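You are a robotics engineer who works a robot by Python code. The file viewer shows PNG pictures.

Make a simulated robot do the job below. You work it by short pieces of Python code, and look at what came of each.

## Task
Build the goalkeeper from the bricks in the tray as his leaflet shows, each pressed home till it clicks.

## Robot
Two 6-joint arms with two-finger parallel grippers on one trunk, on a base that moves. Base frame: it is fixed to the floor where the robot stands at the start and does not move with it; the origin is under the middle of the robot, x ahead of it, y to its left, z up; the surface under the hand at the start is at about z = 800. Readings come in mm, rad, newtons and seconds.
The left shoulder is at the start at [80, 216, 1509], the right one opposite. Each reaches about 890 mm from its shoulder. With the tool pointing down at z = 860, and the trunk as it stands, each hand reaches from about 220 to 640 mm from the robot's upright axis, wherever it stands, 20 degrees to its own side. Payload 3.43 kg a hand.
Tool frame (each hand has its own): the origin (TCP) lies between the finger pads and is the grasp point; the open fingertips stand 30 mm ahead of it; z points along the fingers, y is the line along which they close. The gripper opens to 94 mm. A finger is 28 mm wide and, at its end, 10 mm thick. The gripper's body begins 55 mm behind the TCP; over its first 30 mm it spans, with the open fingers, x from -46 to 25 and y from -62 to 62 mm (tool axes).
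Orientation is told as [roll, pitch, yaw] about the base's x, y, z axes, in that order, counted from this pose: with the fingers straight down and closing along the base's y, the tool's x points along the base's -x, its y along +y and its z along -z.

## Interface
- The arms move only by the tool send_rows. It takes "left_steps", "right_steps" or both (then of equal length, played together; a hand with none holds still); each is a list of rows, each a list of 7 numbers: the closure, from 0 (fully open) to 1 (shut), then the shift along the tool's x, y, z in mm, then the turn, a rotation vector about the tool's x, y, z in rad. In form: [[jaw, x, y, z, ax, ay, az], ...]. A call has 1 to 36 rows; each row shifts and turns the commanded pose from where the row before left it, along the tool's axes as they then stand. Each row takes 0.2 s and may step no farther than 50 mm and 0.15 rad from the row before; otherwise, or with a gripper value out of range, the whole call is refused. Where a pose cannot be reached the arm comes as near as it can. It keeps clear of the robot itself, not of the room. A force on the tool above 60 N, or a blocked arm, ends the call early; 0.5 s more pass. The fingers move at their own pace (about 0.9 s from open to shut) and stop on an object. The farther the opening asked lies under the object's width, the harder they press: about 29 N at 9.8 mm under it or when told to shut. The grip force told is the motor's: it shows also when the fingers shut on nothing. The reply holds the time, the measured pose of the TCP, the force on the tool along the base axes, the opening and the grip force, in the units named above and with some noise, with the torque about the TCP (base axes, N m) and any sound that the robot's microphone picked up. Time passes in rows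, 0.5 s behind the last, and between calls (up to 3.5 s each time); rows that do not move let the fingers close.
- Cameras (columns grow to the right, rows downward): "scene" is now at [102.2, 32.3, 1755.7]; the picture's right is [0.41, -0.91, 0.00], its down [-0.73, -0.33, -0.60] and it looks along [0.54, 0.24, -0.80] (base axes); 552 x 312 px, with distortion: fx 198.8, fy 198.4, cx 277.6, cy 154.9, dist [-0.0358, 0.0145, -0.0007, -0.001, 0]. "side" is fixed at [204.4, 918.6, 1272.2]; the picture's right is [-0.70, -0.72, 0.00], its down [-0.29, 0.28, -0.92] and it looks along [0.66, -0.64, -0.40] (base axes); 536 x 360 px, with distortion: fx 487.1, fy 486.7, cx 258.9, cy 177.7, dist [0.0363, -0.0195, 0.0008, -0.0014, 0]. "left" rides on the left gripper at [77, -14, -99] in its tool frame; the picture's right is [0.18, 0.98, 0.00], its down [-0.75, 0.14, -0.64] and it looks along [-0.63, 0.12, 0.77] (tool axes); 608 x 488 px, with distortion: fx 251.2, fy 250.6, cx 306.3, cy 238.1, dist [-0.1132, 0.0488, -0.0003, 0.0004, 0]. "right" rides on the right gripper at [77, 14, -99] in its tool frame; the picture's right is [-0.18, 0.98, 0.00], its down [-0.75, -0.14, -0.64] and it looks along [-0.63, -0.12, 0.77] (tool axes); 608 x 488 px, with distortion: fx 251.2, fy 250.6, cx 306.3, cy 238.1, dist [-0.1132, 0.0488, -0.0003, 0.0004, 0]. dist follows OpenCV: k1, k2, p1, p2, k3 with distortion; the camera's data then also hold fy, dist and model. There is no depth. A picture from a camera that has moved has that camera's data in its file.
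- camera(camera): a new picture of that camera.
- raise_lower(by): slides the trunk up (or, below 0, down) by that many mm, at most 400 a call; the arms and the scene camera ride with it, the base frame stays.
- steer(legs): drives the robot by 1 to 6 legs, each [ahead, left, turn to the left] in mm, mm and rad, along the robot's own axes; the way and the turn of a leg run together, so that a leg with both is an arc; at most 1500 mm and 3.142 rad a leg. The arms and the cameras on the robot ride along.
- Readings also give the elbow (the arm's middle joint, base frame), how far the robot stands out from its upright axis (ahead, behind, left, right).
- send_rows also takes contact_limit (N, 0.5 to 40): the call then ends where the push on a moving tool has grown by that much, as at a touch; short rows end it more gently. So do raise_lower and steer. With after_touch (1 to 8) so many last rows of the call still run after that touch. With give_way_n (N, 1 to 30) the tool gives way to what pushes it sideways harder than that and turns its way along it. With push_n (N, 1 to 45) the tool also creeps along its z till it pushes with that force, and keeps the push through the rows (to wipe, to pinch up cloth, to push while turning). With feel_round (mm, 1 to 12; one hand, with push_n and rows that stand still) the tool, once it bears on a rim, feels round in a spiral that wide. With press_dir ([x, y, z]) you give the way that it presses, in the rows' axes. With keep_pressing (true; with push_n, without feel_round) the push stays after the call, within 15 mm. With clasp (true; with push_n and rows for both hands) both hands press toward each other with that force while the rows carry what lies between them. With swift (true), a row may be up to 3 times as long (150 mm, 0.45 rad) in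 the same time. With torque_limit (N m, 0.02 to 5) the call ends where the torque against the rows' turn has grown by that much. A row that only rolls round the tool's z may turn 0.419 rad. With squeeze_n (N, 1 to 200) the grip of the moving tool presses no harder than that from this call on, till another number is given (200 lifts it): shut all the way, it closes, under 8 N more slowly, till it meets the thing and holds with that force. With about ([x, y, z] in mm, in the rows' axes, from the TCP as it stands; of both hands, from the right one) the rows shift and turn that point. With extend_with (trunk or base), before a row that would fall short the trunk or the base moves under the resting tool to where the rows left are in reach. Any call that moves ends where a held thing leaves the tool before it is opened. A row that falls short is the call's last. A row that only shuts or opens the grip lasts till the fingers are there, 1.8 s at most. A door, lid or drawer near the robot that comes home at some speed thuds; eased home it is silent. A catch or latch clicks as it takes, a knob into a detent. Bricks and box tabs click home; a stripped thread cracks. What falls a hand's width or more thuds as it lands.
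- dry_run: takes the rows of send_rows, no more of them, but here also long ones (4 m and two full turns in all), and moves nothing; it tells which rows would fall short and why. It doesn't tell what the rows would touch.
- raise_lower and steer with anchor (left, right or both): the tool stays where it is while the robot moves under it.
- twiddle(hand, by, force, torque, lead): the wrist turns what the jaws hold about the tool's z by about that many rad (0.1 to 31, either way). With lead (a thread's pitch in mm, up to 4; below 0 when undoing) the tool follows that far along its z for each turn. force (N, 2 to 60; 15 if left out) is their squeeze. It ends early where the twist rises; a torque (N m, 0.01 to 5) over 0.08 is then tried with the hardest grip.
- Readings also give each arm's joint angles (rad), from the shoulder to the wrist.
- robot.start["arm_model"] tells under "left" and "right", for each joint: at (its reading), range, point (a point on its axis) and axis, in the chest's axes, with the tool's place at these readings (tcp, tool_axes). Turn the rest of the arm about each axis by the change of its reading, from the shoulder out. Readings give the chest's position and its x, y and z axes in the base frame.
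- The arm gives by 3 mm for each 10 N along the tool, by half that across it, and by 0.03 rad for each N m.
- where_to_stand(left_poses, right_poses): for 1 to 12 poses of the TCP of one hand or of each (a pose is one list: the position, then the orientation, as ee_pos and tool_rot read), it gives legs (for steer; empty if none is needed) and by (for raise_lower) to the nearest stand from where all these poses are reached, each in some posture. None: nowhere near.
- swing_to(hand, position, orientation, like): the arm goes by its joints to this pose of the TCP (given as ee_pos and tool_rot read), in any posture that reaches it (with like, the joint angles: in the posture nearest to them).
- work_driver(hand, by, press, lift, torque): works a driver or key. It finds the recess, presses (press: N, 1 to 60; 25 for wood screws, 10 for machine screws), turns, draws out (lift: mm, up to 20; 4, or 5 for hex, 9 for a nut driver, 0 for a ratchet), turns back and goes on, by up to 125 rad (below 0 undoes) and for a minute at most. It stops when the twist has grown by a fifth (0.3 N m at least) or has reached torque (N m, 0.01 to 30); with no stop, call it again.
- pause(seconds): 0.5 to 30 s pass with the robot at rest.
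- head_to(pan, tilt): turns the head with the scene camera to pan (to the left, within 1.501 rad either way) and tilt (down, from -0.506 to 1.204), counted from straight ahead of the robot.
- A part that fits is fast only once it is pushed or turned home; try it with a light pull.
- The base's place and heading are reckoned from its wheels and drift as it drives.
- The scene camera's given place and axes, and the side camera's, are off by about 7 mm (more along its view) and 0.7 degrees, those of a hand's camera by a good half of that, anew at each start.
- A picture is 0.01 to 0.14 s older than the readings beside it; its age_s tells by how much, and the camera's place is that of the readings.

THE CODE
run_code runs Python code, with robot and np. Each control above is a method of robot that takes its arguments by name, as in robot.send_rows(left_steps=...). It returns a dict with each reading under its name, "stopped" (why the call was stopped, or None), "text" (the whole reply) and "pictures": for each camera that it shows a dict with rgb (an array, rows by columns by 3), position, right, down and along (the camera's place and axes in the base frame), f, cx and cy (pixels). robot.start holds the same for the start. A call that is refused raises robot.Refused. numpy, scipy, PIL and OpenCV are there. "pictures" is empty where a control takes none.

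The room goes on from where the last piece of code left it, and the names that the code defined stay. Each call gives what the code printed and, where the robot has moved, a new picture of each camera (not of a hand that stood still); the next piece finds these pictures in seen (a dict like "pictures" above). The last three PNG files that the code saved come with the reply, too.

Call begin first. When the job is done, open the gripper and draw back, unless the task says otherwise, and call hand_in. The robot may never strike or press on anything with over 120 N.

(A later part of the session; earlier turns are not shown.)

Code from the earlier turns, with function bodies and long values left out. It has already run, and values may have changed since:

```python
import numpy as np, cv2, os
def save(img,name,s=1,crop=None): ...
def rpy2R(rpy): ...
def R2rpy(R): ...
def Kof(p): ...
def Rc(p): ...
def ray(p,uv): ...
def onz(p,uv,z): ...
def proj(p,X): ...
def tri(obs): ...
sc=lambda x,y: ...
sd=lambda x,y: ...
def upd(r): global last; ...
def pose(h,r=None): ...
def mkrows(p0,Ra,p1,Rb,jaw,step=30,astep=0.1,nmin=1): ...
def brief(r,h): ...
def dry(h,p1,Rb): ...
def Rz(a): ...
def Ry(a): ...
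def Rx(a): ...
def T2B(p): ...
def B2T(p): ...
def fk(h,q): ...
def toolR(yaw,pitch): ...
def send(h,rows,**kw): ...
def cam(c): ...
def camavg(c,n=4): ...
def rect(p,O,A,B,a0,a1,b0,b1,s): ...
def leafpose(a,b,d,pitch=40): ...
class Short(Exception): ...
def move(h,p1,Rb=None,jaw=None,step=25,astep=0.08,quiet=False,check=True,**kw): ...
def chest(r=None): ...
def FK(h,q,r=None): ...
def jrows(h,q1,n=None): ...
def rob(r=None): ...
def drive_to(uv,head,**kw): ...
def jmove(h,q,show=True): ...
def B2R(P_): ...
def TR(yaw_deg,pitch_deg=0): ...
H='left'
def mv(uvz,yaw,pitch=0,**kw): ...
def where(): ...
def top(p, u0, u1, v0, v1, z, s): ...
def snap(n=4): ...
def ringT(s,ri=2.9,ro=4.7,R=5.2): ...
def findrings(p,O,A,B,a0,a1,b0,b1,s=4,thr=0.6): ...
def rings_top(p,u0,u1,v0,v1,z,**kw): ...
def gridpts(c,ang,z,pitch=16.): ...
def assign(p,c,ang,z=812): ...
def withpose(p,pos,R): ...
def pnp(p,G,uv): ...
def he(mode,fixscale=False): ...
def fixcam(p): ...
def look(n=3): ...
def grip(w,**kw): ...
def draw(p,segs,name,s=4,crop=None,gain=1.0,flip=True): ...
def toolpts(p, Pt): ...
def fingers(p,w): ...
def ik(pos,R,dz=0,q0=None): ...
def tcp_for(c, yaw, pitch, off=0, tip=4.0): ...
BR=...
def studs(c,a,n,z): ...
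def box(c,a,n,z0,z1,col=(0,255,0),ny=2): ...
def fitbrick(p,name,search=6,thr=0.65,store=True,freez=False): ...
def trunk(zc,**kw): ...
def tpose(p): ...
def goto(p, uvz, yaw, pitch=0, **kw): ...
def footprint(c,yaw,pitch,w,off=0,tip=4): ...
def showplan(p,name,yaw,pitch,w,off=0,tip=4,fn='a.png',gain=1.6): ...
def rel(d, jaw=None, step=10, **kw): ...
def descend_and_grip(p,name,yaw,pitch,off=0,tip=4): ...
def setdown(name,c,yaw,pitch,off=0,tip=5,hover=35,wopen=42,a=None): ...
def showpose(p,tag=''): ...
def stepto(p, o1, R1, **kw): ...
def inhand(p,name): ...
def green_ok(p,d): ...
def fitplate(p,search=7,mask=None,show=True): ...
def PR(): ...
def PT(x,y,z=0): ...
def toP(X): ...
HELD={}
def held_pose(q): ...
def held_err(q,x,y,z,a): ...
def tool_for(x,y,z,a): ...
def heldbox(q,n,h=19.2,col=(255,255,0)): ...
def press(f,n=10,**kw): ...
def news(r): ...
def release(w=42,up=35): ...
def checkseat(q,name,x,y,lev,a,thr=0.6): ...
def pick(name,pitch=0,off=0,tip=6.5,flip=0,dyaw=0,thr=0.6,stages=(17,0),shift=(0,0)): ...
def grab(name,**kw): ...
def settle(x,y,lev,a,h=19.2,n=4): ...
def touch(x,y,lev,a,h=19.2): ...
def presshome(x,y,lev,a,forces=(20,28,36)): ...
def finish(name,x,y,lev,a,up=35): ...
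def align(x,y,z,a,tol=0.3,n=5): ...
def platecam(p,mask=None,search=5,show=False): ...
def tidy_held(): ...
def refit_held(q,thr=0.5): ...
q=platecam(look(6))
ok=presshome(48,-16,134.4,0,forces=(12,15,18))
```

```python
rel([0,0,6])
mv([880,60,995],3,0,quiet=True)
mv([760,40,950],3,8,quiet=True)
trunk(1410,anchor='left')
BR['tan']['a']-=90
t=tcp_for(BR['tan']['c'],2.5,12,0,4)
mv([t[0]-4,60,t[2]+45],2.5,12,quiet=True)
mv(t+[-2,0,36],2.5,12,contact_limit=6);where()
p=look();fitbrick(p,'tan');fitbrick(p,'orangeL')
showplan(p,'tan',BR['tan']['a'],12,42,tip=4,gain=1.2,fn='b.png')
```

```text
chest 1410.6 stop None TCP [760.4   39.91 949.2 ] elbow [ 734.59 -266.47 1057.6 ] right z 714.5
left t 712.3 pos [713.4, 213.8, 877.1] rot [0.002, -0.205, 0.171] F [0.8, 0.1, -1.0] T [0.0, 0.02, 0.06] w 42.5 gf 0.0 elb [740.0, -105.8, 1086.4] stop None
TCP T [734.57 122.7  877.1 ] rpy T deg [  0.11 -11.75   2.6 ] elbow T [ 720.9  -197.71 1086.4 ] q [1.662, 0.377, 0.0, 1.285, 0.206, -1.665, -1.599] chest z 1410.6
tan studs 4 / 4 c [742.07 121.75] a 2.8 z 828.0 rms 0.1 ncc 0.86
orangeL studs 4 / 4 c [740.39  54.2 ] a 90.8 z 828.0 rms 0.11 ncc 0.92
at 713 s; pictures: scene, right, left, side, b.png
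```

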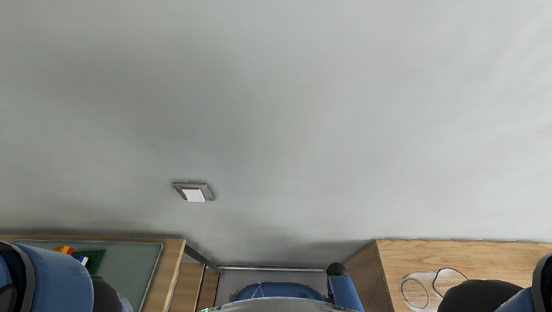

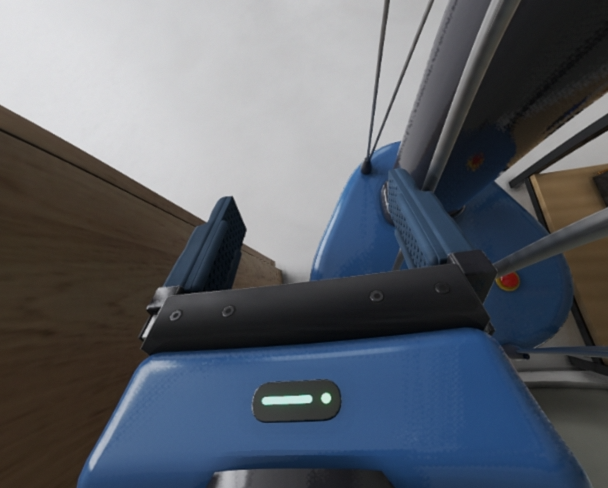

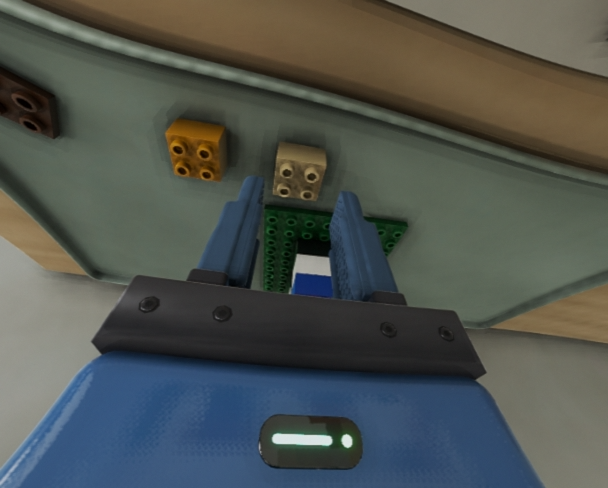

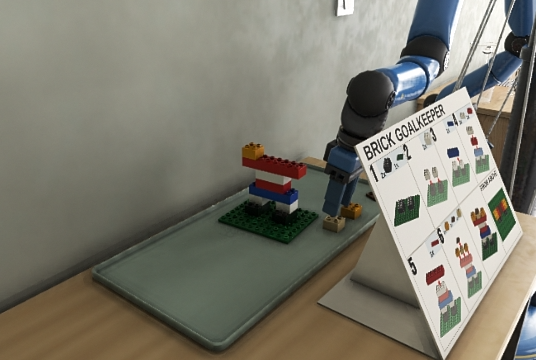

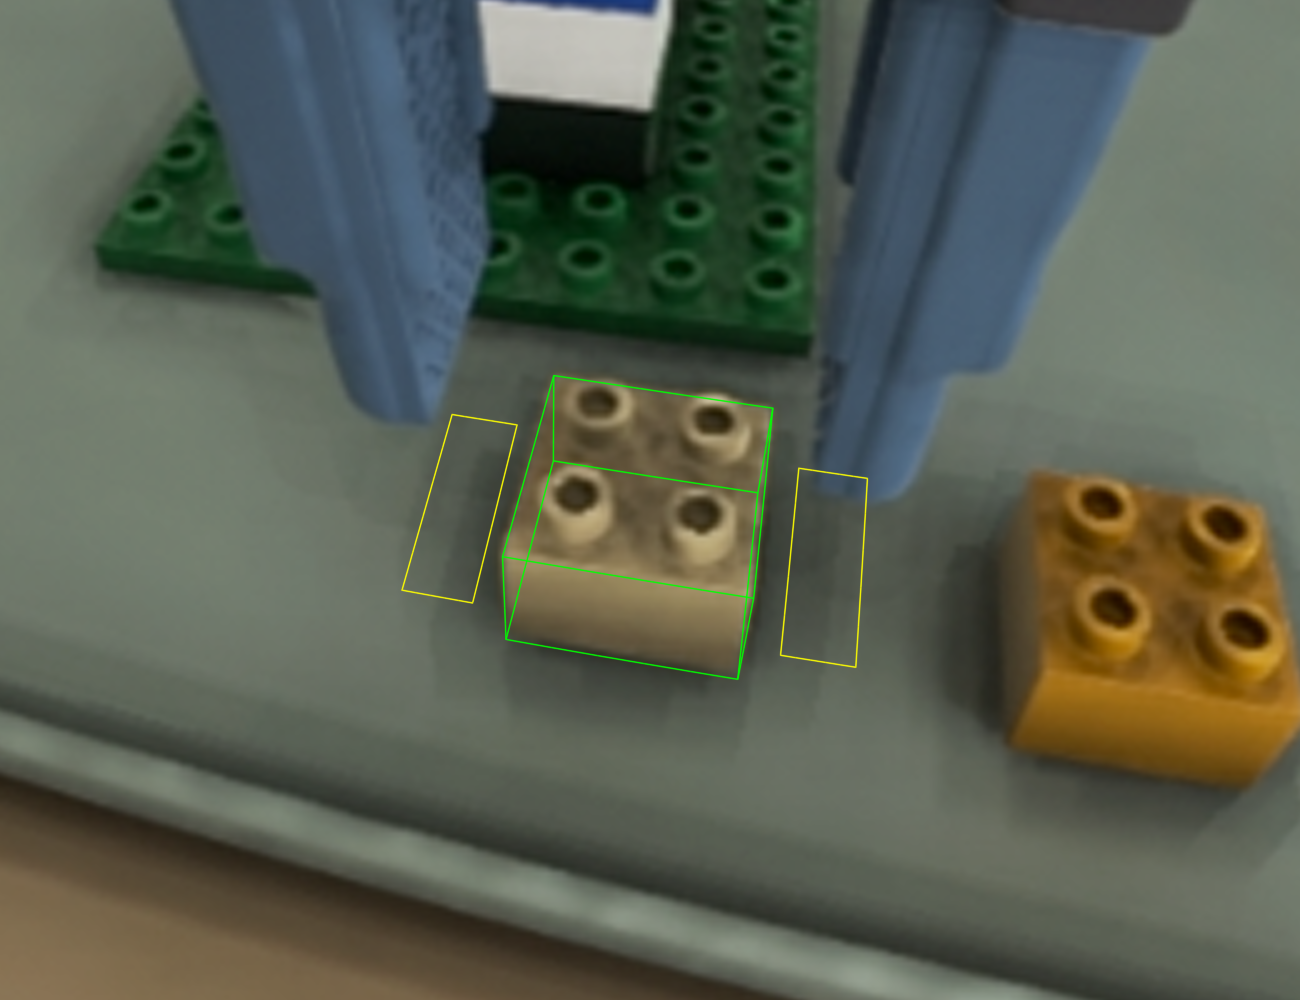

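```python
p=pick('tan',pitch=12,tip=4)
rel([0,0,42])
mv([738,35,882],3,12,quiet=True)
setdown('tan',(845,25),5,12,tip=4)
t=tcp_for(BR['tan']['c'],5,0,0,5)
mv(t+[0,0,33],5,0);where()
q=grab('tan',tip=5,thr=0.5);refit_held(q);tidy_held()
draw(q,heldbox(q,2),'b.png',8,(250,140,370,260),1.3)
rel([0,0,75])
trunk(1460)
mv([855,60,990],5,0,quiet=True)
o,R=tool_for(0,-16,134.4+32,0);move(H,o,R,quiet=True);where()
e=touch(0,-16,134.4,0)
```

```text
tan studs 4 / 4 c [742.05 121.73] a 2.7 z 828.0 rms 0.08 ncc 0.86
  err [ 1.94 -2.03] h 37.1
tan studs 4 / 4 c [742.51 122.46] a 2.7 z 828.0 rms 0.11 ncc 0.78
  err [0.47 0.24] h 16.5
tan studs 4 / 4 c [742.18 121.46] a 3.1 z 828.0 rms 0.09 ncc 0.77
  final err [ 0.18 -0.18 -0.04]
left t 719.1 pos [714.7, 212.5, 840.7] rot [-0.004, -0.207, 0.168] F [0.6, 0.0, 0.0] T [-0.03, -0.02, -0.02] w 30.6 gf 29.1 elb [740.8, -103.1, 1085.9] stop None
tan studs 3 / 4 c [743.7  121.27] a 2.7 z 828.0 rms 0.16 ncc 0.78
 tool [735.89 121.49 840.4 ] rpy [ -0.26 -11.92   2.53] None 0
left t 727.9 pos [828.3, 129.1, 838.4] rot [-0.001, -0.21, 0.212] F [0.9, -0.8, -0.7] T [-0.01, -0.02, 0.0] w 30.6 gf 29.2 elb [777.8, -199.2, 1053.9] stop stopped in row 11 (left hand): the force on the tool changed by as much as was asked; the commanded pose now lies on the row's line, as far along as the tool got
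expected [838.79  24.46 840.26] at [837.95  24.27 838.4 ]
left t 728.6 pos [828.4, 129.2, 838.1] rot [-0.001, -0.21, 0.212] F [1.3, -0.8, 0.7] T [0.01, -0.04, 0.02] w 42.0 gf 0.1 elb [777.8, -199.2, 1053.9] stop None
left t 730.8 pos [834.2, 130.8, 871.2] rot [0.005, -0.003, 0.214] F [0.9, -0.2, 0.0] T [-0.02, -0.02, 0.01] w 42.0 gf 0.1 elb [789.6, -185.8, 1055.9] stop None
TCP T [844.02  25.22 871.2 ] rpy T deg [ 0.29 -0.17  5.06] elbow T [ 760.09 -283.3  1055.9 ] q [1.306, 0.129, 0.0, 1.627, 0.003, -1.752, -1.22] chest z 1410.6
tan studs 4 / 4 c [845.05  25.27] a 4.6 z 828.0 rms 0.06 ncc 0.87
  err [ 2.06 -0.02] h 32.4
tan studs 4 / 4 c [846.55  25.1 ] a 5.1 z 828.0 rms 0.19 ncc 0.83
  err [0.19 0.4 ] h 19.1
tan studs 4 / 4 c [845.38  24.9 ] a 5.1 z 828.0 rms 0.26 ncc 0.71
  final err [0.4  0.18 1.42]
left t 737.7 pos [835.2, 129.7, 839.1] rot [-0.002, -0.002, 0.213] F [-1.0, 0.2, 0.1] T [0.01, 0.04, 0.04] w 30.8 gf 29.0 elb [788.3, -185.8, 1056.1] stop None
tan studs 4 / 4 c [845.55  24.35] a 3.4 z 828.0 rms 0.39 ncc 0.63
 tool [844.73  24.94 839.41] rpy [-0.13 -0.05  5.07] None 0
 tool [844.34  25.21 838.96] rpy [-0.23  0.    5.06] 17 0.06
tan studs 2 / 4 c [845.26  24.43] a 4.6 z 828.0 rms 0.1 ncc 0.7
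in hand [-1.13 -0.92 10.96] yaw -1.63 tilt [ 0.   -0.23]
refit [[-8.    8.   -0.97  0.13  0.58]
 [ 8.    8.   -0.48  0.18  0.72]
 [-8.   -8.   -0.87  0.27  0.5 ]
 [ 8.   -8.   -0.13  0.34  0.69]]
held [-0.73 -0.67 10.96]
held [-0.73 -0.56 10.96] -0.3500103211902894
chest 1459.2 stop None TCP [846.11  24.25 962.2 ] elbow [ 763.32 -277.66 1107.2 ] right z 764.4
TCP T [861.43 158.28 992.3 ] rpy T deg [-0.11 -0.11  5.  ] elbow T [ 786.31 -150.74 1167.7 ] q [1.337, 0.543, 0.0, 1.241, 0.002, -1.785, -1.251] chest z 1459.2
  err [-1.38  1.19 18.2 ] rot [ 0.11 -0.03  0.1 ] n (27, 6) 0.15
  err [0.63 0.08 0.91] rot [ 0.12 -0.03  0.09] n (34, 4) 0.1
  err [0.63 0.09 0.99] rot [ 0.11 -0.02  0.08] n (35, 4) 0.11
  err [0.76 0.22 0.3 ] rot [ 0.13 -0.02  0.08] n (36, 4) 0.11
  err [-0.18 -0.57 -0.06] rot [0.11 0.01 0.06] n (31, 4) 0.12
  err [-0.14 -0.55  7.5 ] rot [0.13 0.02 0.06] n (27, 4) 0.1
  err [0.05 0.32 0.51] rot [ 0.13 -0.03  0.09] n (32, 4) 0.11
left t 751.6 pos [837.5, 264.0, 963.2] rot [-0.002, -0.002, 0.213] F [-0.6, -1.5, 1.9] T [-0.07, -0.02, 0.07] w 30.7 gf 28.5 elb [804.0, -54.2, 1165.1] stop None
  settle [0.55 0.17 2.65] [ 0.14 -0.03  0.16] [-0.9, 0.0, 2.0]
at 752 s; pictures: scene, right, left, side, b.png, a.png
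```

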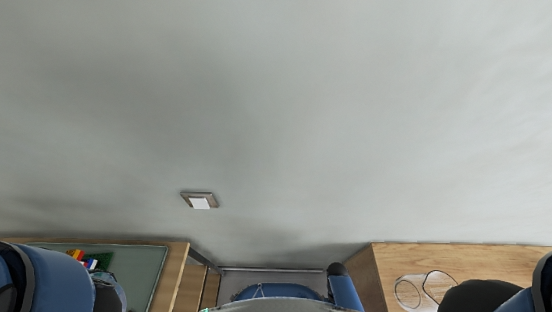

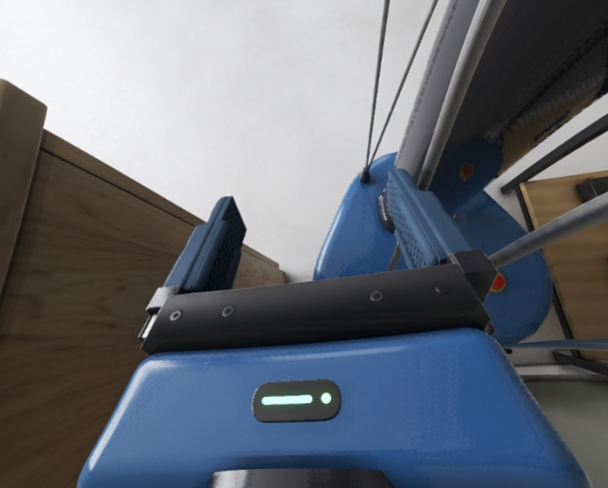

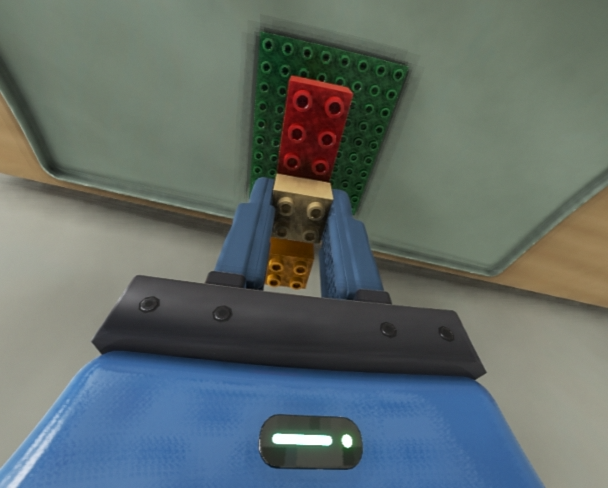

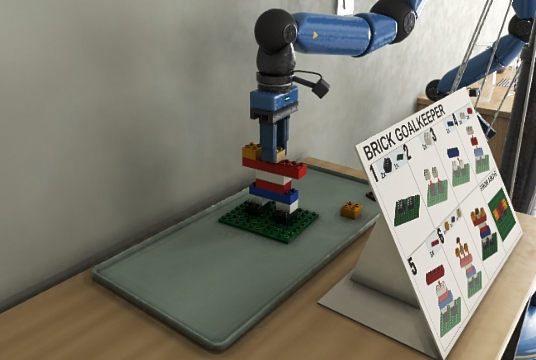

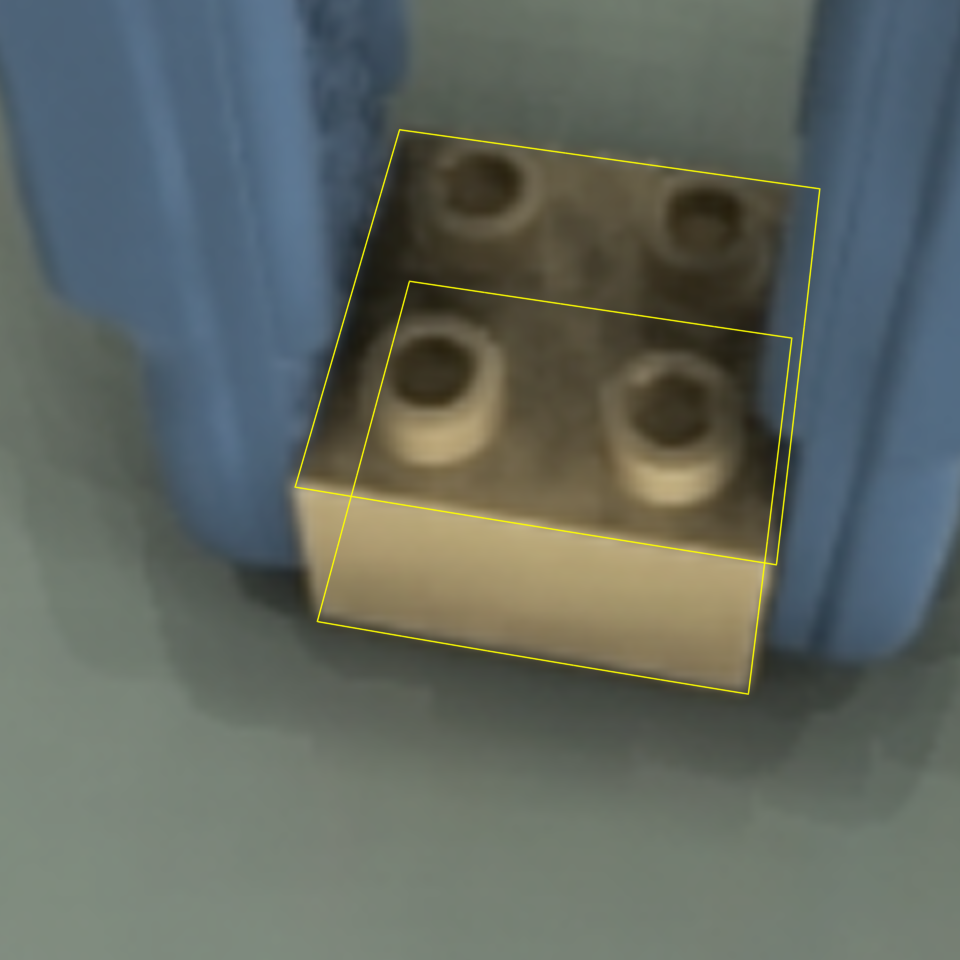

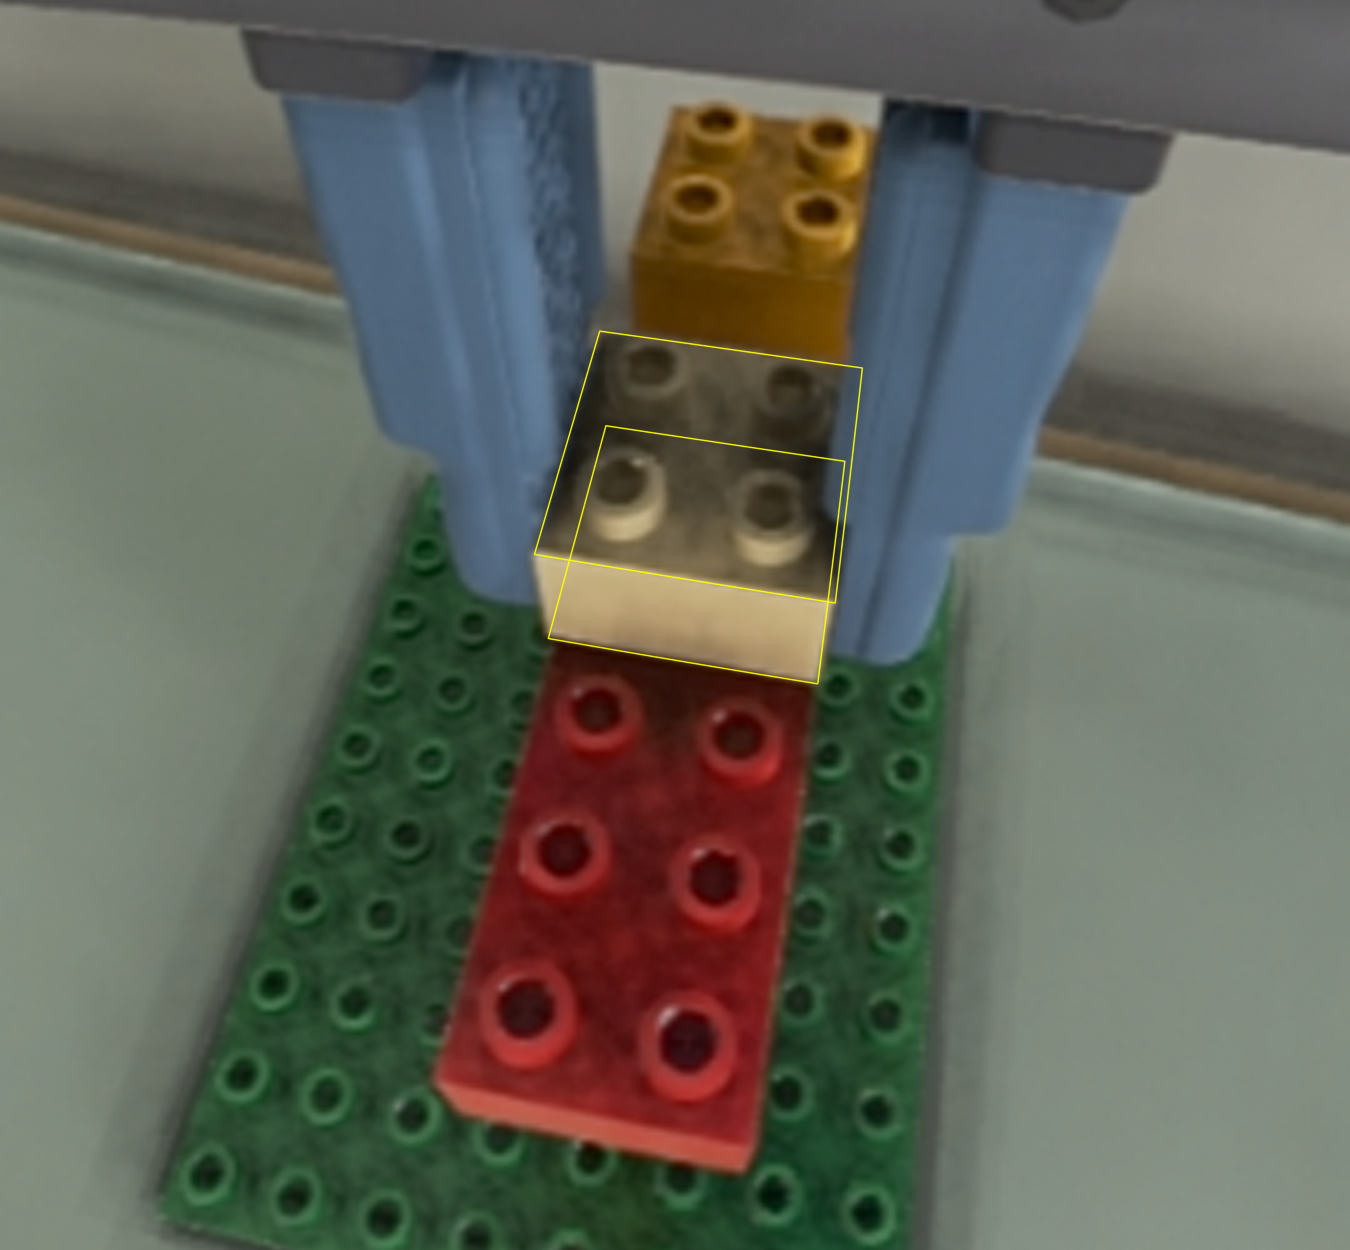

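```python
ok=presshome(0,-16,134.4,0,forces=(16,22))
if ok: finish('tan',0,-16,134.4,0)
```

```text
left t 754.7 pos [836.4, 264.1, 959.6] rot [0.001, 0.0, 0.214] F [0.0, -1.3, 16.2] T [-0.1, 0.15, 0.04] w 30.7 gf 29.0 elb [802.1, -53.3, 1167.1] stop None
   >> heard: click
   16 (array([ 0.61,  0.02, -0.9 ]), array([0.46, 0.07, 0.1 ])) [0.7, -1.2, 16.5] CLICK
F before opening [0.1, 1.5, 1.8]
left t 760.9 pos [838.5, 263.8, 991.8] rot [-0.004, 0.001, 0.213] F [0.0, 0.3, -0.4] T [0.01, 0.0, 0.02] w 42.0 gf 0.1 elb [802.5, -51.2, 1165.0] stop None
plate n 28 c [862.87 172.61] ang 4.7 z 814.82 rms 0.1
tan studs 4 / 4 c [863.79 156.31] a 4.4 z 949.2 rms 0.08 ncc 0.83
   seat error [-0.16 -0.11 -0.  ] ang -0.29
at 761 s; pictures: scene, left, side, a.png
```

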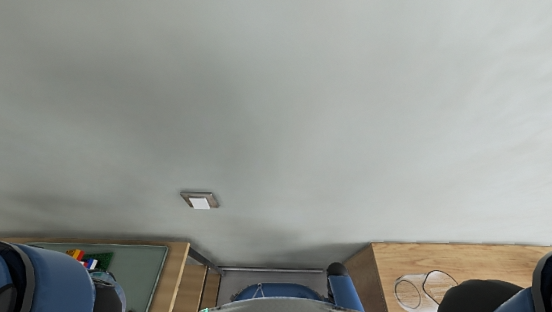

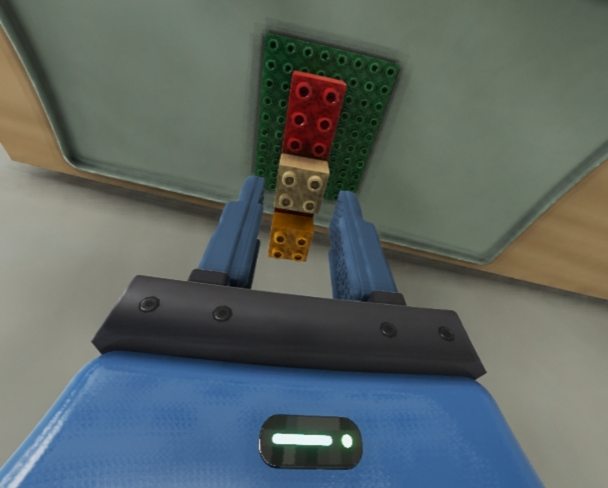

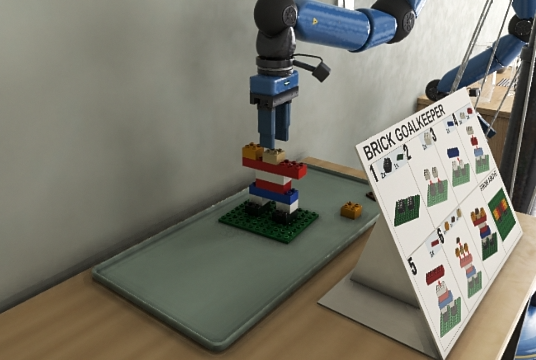

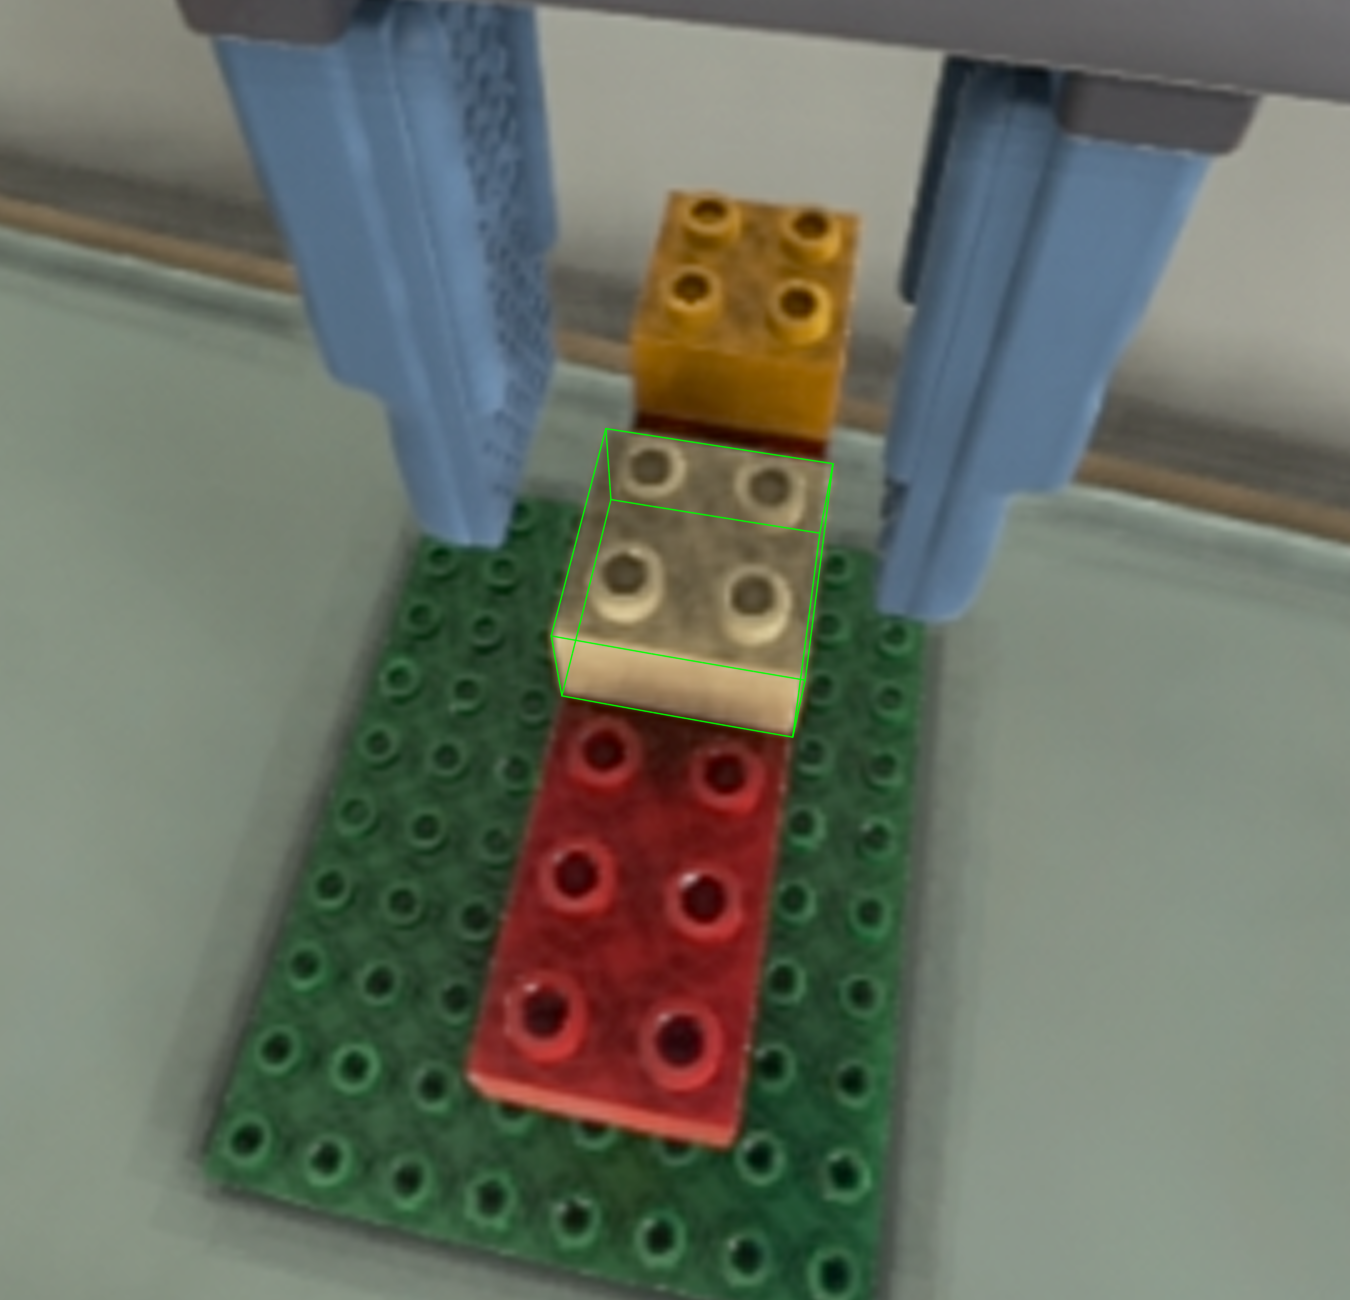

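```python
REFS=[(115.2,[(x_,y_) for x_ in (-56,-40,-24,24) for y_ in (-24,-8)],'red'),(134.4,[(x_,y_) for x_ in (-8,8) for y_ in (-24,-8)],'any')]
rel([0,0,8])
mv([830,60,998],3,0,quiet=True)
BR['orangeL']['a']-=90
t=tcp_for(BR['orangeL']['c'],0.8,0,0,5)
mv([t[0]+5,t[1]-5,950],0.8,0,quiet=True)
mv(t+[0,0,34],0.8,0);where()
q=grab('orangeL',tip=5,thr=0.5);refit_held(q);tidy_held()
draw(q,heldbox(q,2),'b.png',8,(250,140,370,260),1.3)
rel([0,0,100])
mv([790,70,992],4,0,quiet=True)
o,R=tool_for(-48,-16,134.4+32,0);move(H,o,R,quiet=True);where()
e=touch(-48,-16,134.4,0)
```

```text
left t 766.0 pos [728.2, 147.6, 872.5] rot [-0.004, 0.002, 0.138] F [-0.2, -0.8, -0.7] T [0.01, -0.02, 0.04] w 42.0 gf 0.0 elb [765.8, -165.2, 1108.5] stop None
TCP T [740.96  55.17 872.5 ] rpy T deg [-0.23  0.11  0.71] elbow T [ 739.06 -259.88 1108.5 ] q [1.559, 0.183, 0.0, 1.407, -0.003, -1.595, -1.548] chest z 1457.6
orangeL studs 4 / 4 c [741.22  53.47] a 1.1 z 828.0 rms 0.08 ncc 0.87
  err [ 0.01 -1.77] h 34.4
orangeL studs 4 / 4 c [742.08  53.31] a 0.9 z 828.0 rms 0.18 ncc 0.77
  err [ 0.69 -0.08] h 17.7
orangeL studs 4 / 4 c [740.91  53.25] a 1.1 z 828.0 rms 0.2 ncc 0.74
  final err [-0.03 -0.61 -0.13]
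left t 771.9 pos [728.5, 146.0, 838.0] rot [-0.004, 0.005, 0.148] F [-0.5, -0.5, 0.1] T [0.01, 0.0, 0.0] w 30.9 gf 28.9 elb [767.0, -163.9, 1111.8] stop None
orangeL studs 3 / 4 c [741.82  53.14] a 1.9 z 828.0 rms 0.33 ncc 0.69
 tool [741.8   54.   838.45] rpy [-0.19  0.3   1.4 ] None 0
 tool [741.54  55.76 837.72] rpy [-0.15  0.23  1.47] 10 0.08
orangeL studs 3 / 4 c [741.01  54.8 ] a 2.1 z 828.0 rms 0.31 ncc 0.68
in hand [ 0.52 -0.92  9.72] yaw 0.67 tilt [ 0.23 -0.15]
refit [[-8.    8.   -0.29 -0.02  0.61]
 [ 8.    8.    0.31 -0.15  0.7 ]
 [ 8.   -8.    0.01  0.13  0.72]]
held [ 0.44 -0.92  9.72]
held [ 0.44 -0.69  9.72] -0.35000446162286925
TCP T [815.9  153.75 990.  ] rpy T deg [-0.29  0.23  5.29] elbow T [ 767.43 -159.74 1160.  ] q [1.419, 0.504, 0.0, 1.299, -0.003, -1.806, -1.33] chest z 1457.6
  err [ 0.45  1.83 16.9 ] rot [0.04 0.36 0.44] n (17, 2) 0.14
  err [-1.11  1.18  1.1 ] rot [ 0.01 -0.28  0.38] n (23, 4) 0.1
  err [-0.12  0.15  0.5 ] rot [ 0.02 -0.26  0.4 ] n (21, 4) 0.09
  err [-0.03  0.31  7.7 ] rot [ 0.03 -0.25  0.39] n (21, 4) 0.11
  err [-0.19  0.57  0.35] rot [-0.02 -0.32 -0.09] n (21, 4) 0.1
  err [-0.13  0.59  0.34] rot [-0.01 -0.29 -0.09] n (20, 4) 0.12
  err [ 0.1  -0.24 -0.07] rot [-0.    0.21 -0.13] n (22, 4) 0.12
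left t 785.2 pos [790.7, 251.5, 964.7] rot [-0.003, 0.004, 0.207] F [0.4, 0.2, 0.4] T [0.0, 0.01, -0.04] w 30.9 gf 29.0 elb [783.1, -65.6, 1158.2] stop stopped in row 6 (left hand): the force on the tool changed by as much as was asked; the commanded pose now lies on the row's line, as far along as the tool got
  settle [ 0.27 -1.14  4.83] [ 0.04  0.29 -0.1 ] [0.4, -0.8, 1.1]
    moved [ 0.22 -1.12  5.55]
  settle [0.16 0.08 4.05] [ 0.02  0.26 -0.19] [-0.9, 0.6, 1.6]
at 789 s; pictures: scene, left, side, b.png, a.png
```

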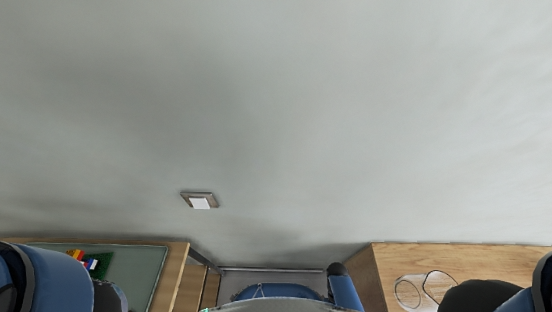

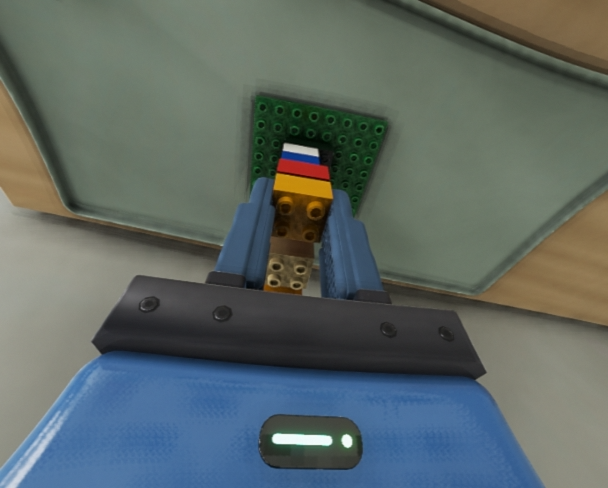

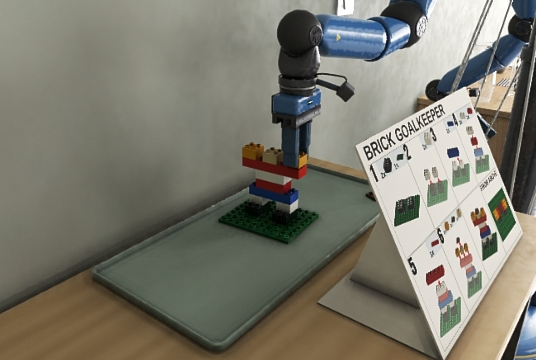

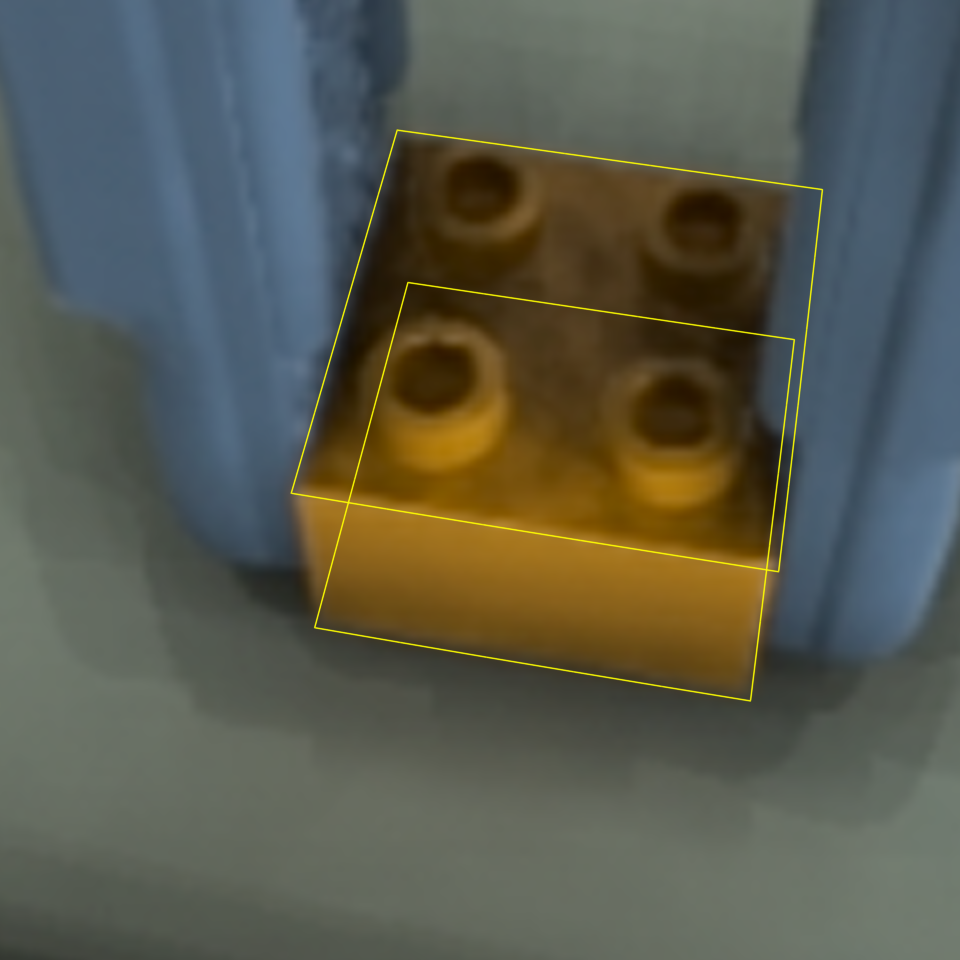

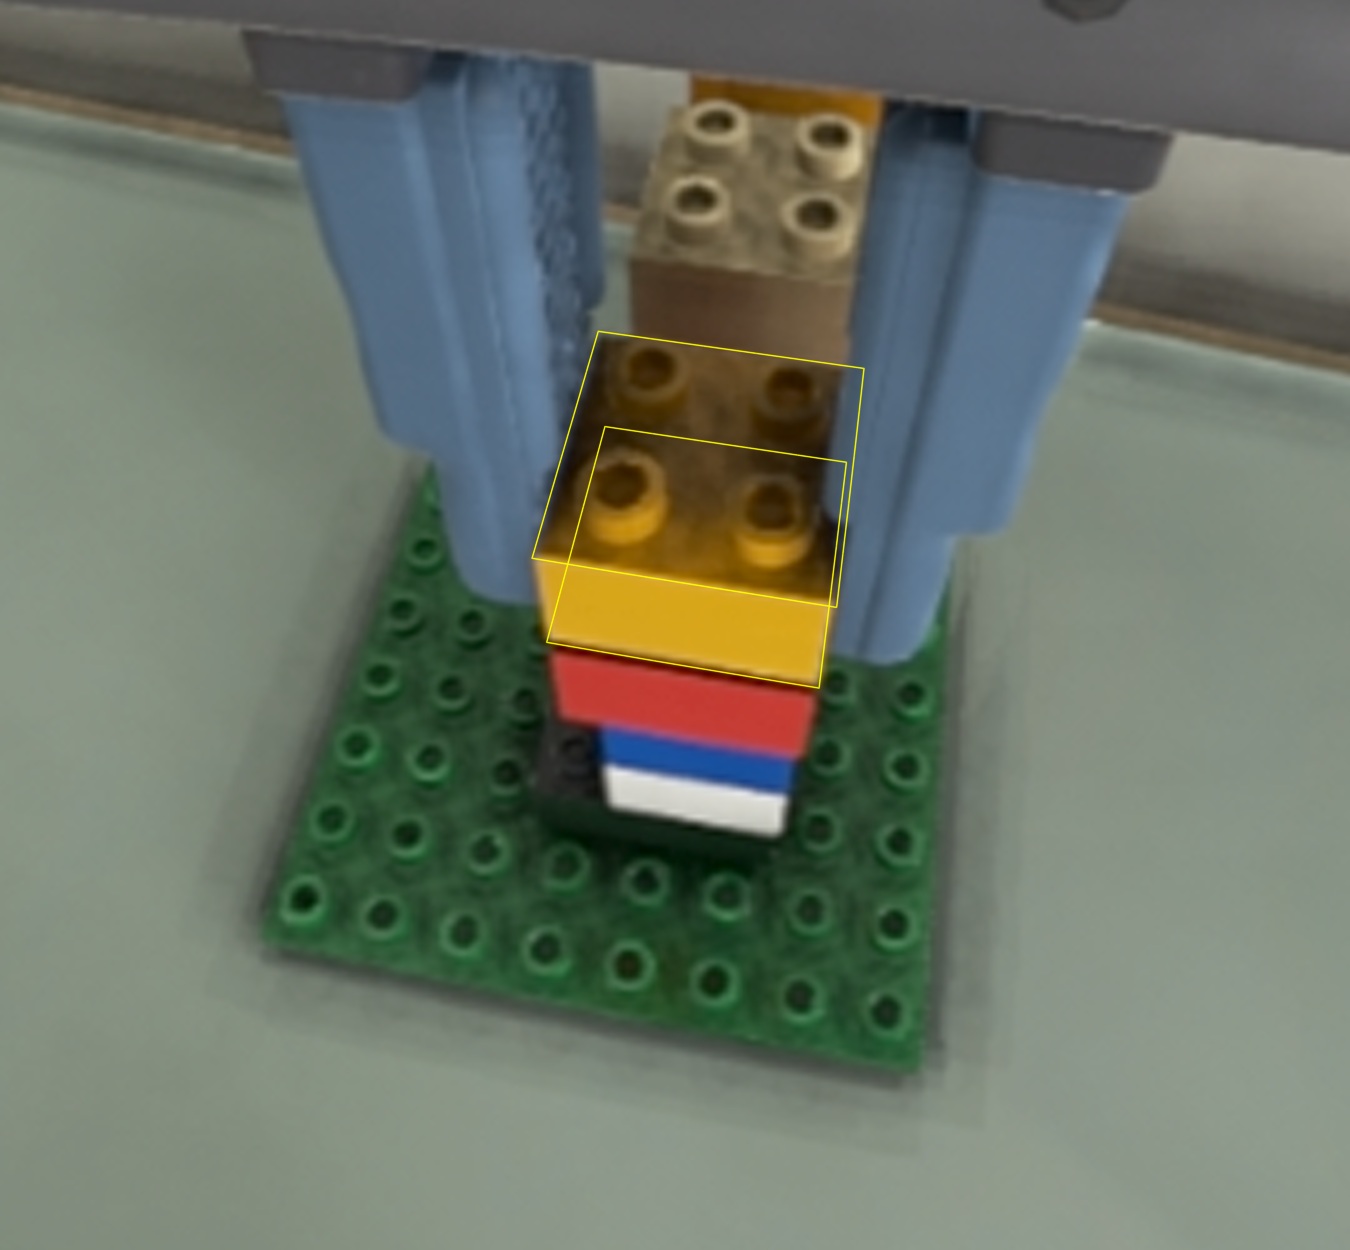

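```python
ok=presshome(-48,-16,134.4,0,forces=(12.5,15))
if ok: finish('orangeL',-48,-16,134.4,0)
```

```text
left t 791.4 pos [791.1, 253.5, 959.8] rot [0.001, 0.002, 0.209] F [0.7, -0.9, 12.9] T [-0.15, -0.01, 0.04] w 30.9 gf 29.1 elb [786.7, -62.9, 1159.2] stop None
   >> heard: click
   12.5 (array([-0.07,  0.02,  0.75]), array([ 0.27,  0.15, -0.2 ])) [0.3, -0.7, 12.9] CLICK
F before opening [-0.5, -1.3, 1.9]
left t 797.0 pos [790.6, 253.3, 992.8] rot [0.001, 0.004, 0.209] F [-0.6, 0.5, 0.9] T [0.0, 0.01, -0.01] w 41.5 gf 0.0 elb [783.4, -61.4, 1159.0] stop None
plate n 18 c [862.47 171.4 ] ang 4.58 z 815.83 rms 0.11
orangeL studs 4 / 4 c [816.35 152.09] a 4.6 z 949.2 rms 0.1 ncc 0.83
   seat error [ 0.37 -0.05 -0.  ] ang 0.05
at 797 s; pictures: scene, left, side, a.png
```

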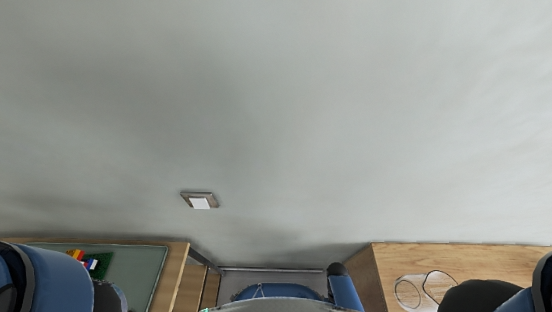

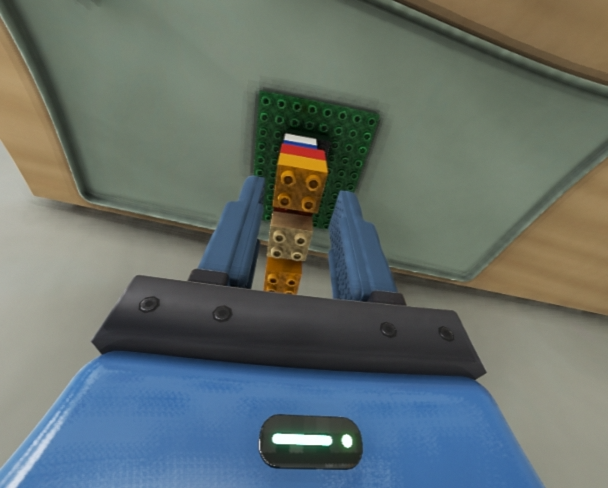

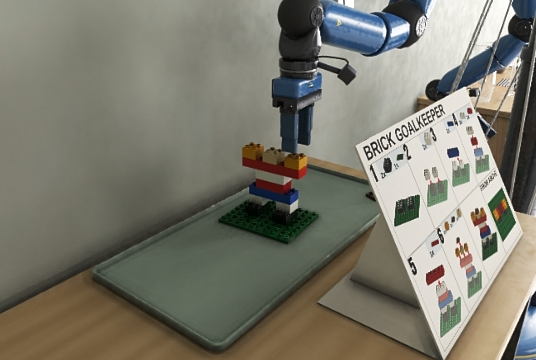

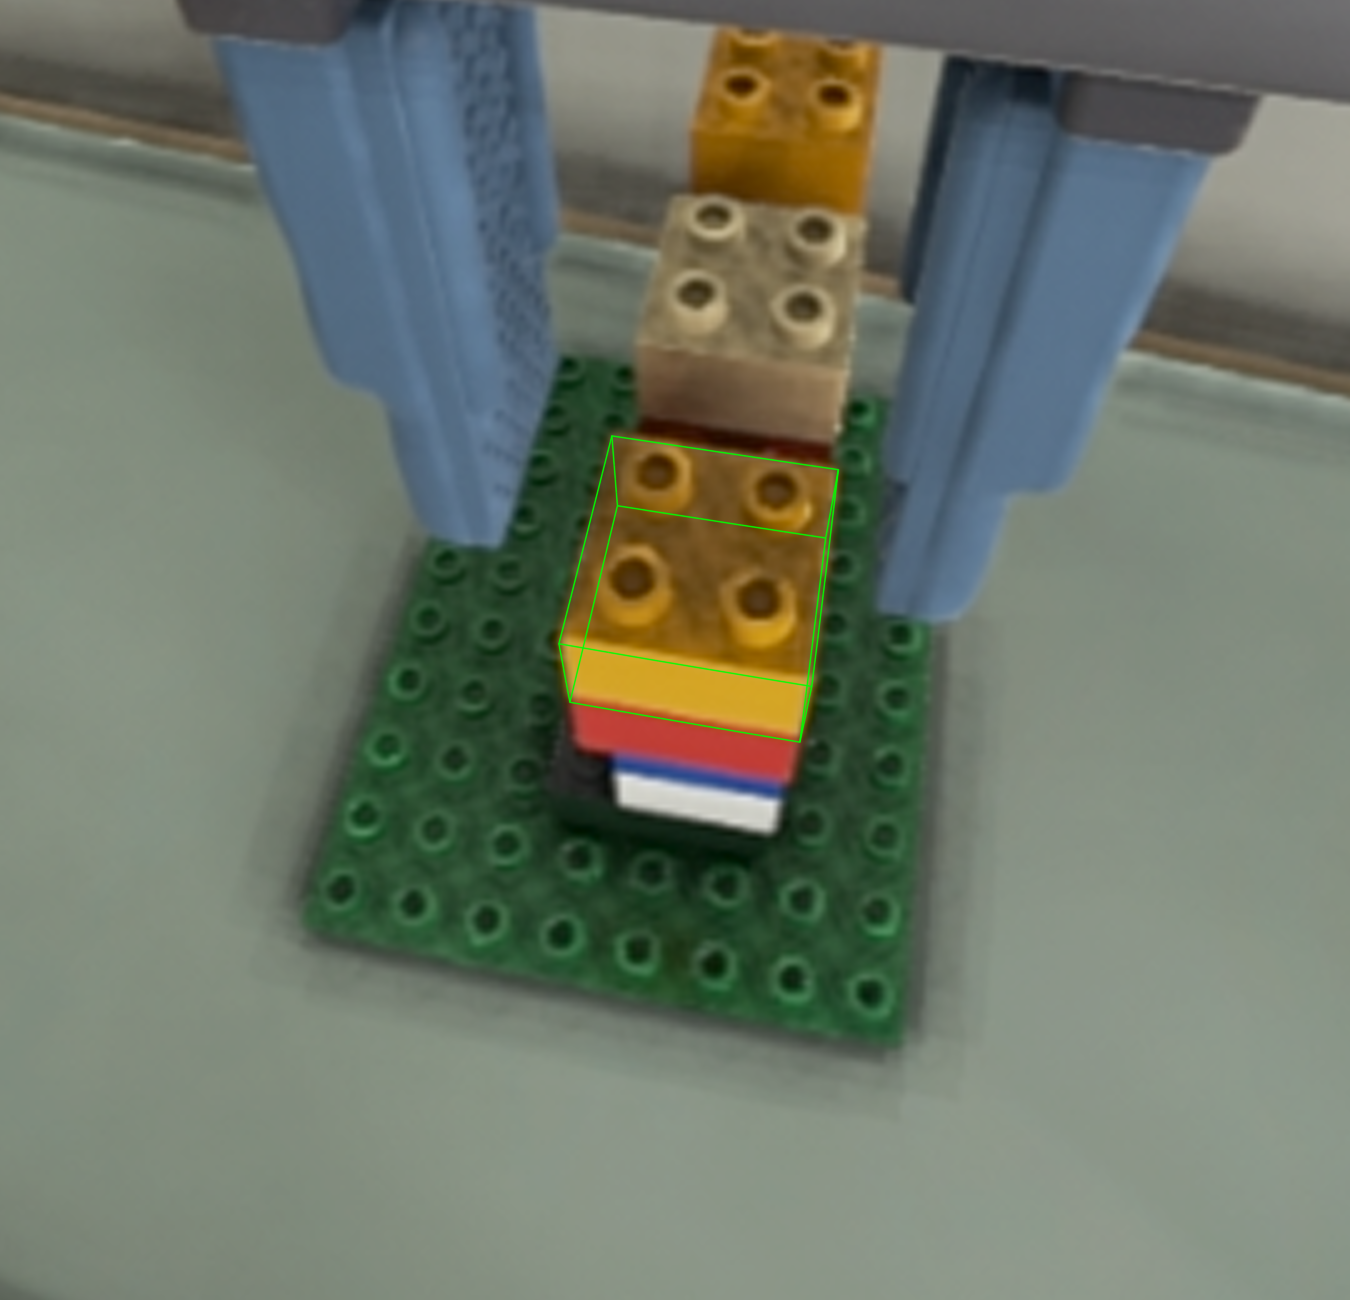

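```python
rel([0,0,8])
mv([790,60,998],15,0,quiet=True)
mv([760,0,930],45,0,quiet=True)
mv([748,-40,875],55,0);where()
p=look(5)
d=rings_top(p,700,790,-100,-10,815.2,thr=0.7);t=B2T(d[:,:3]);print(np.c_[t,d[:,5]])
if len(t)==4:
    c=t[:,:2].mean(0);an=np.degrees(np.angle(np.sum(np.exp(4j*(np.arctan2(t[:,1]-c[1],t[:,0]-c[0])-np.pi/4))))/4)%90
    BR['brown'].update(c=c,a=an);print(c,an)
    fitbrick(p,'brown',store=False,freez=True);fitbrick(p,'brown')
    showplan(p,'brown',BR['brown']['a'],0,42,tip=1.5,gain=1.4)
```

```text
left t 802.4 pos [744.5, 54.5, 875.0] rot [-0.002, 0.002, 1.089] F [-0.7, -1.2, 0.2] T [0.01, 0.02, 0.01] w 41.5 gf 0.1 elb [775.6, -260.7, 1092.8] stop None
TCP T [745.46 -39.24 875.  ] rpy T deg [-0.11  0.11 55.2 ] elbow T [ 736.81 -355.85 1092.8 ] q [1.543, -0.084, 0.0, 1.726, 0.0, -1.644, -0.583] chest z 1457.8
[[747.2  -50.84 815.2    0.94]
 [740.56 -65.54 815.2    0.87]
 [732.42 -44.32 815.2    0.93]
 [725.78 -59.11 815.2    0.92]]
[736.49 -54.95] 66.05547892474094
brown studs 4 / 4 c [736.24 -55.48] a 66.0 z 816.7 rms 0.07 ncc 0.92
brown studs 4 / 4 c [736.49 -54.96] a 66.0 z 815.2 rms 0.13 ncc 0.92
at 803 s; pictures: scene, left, side, a.png
```

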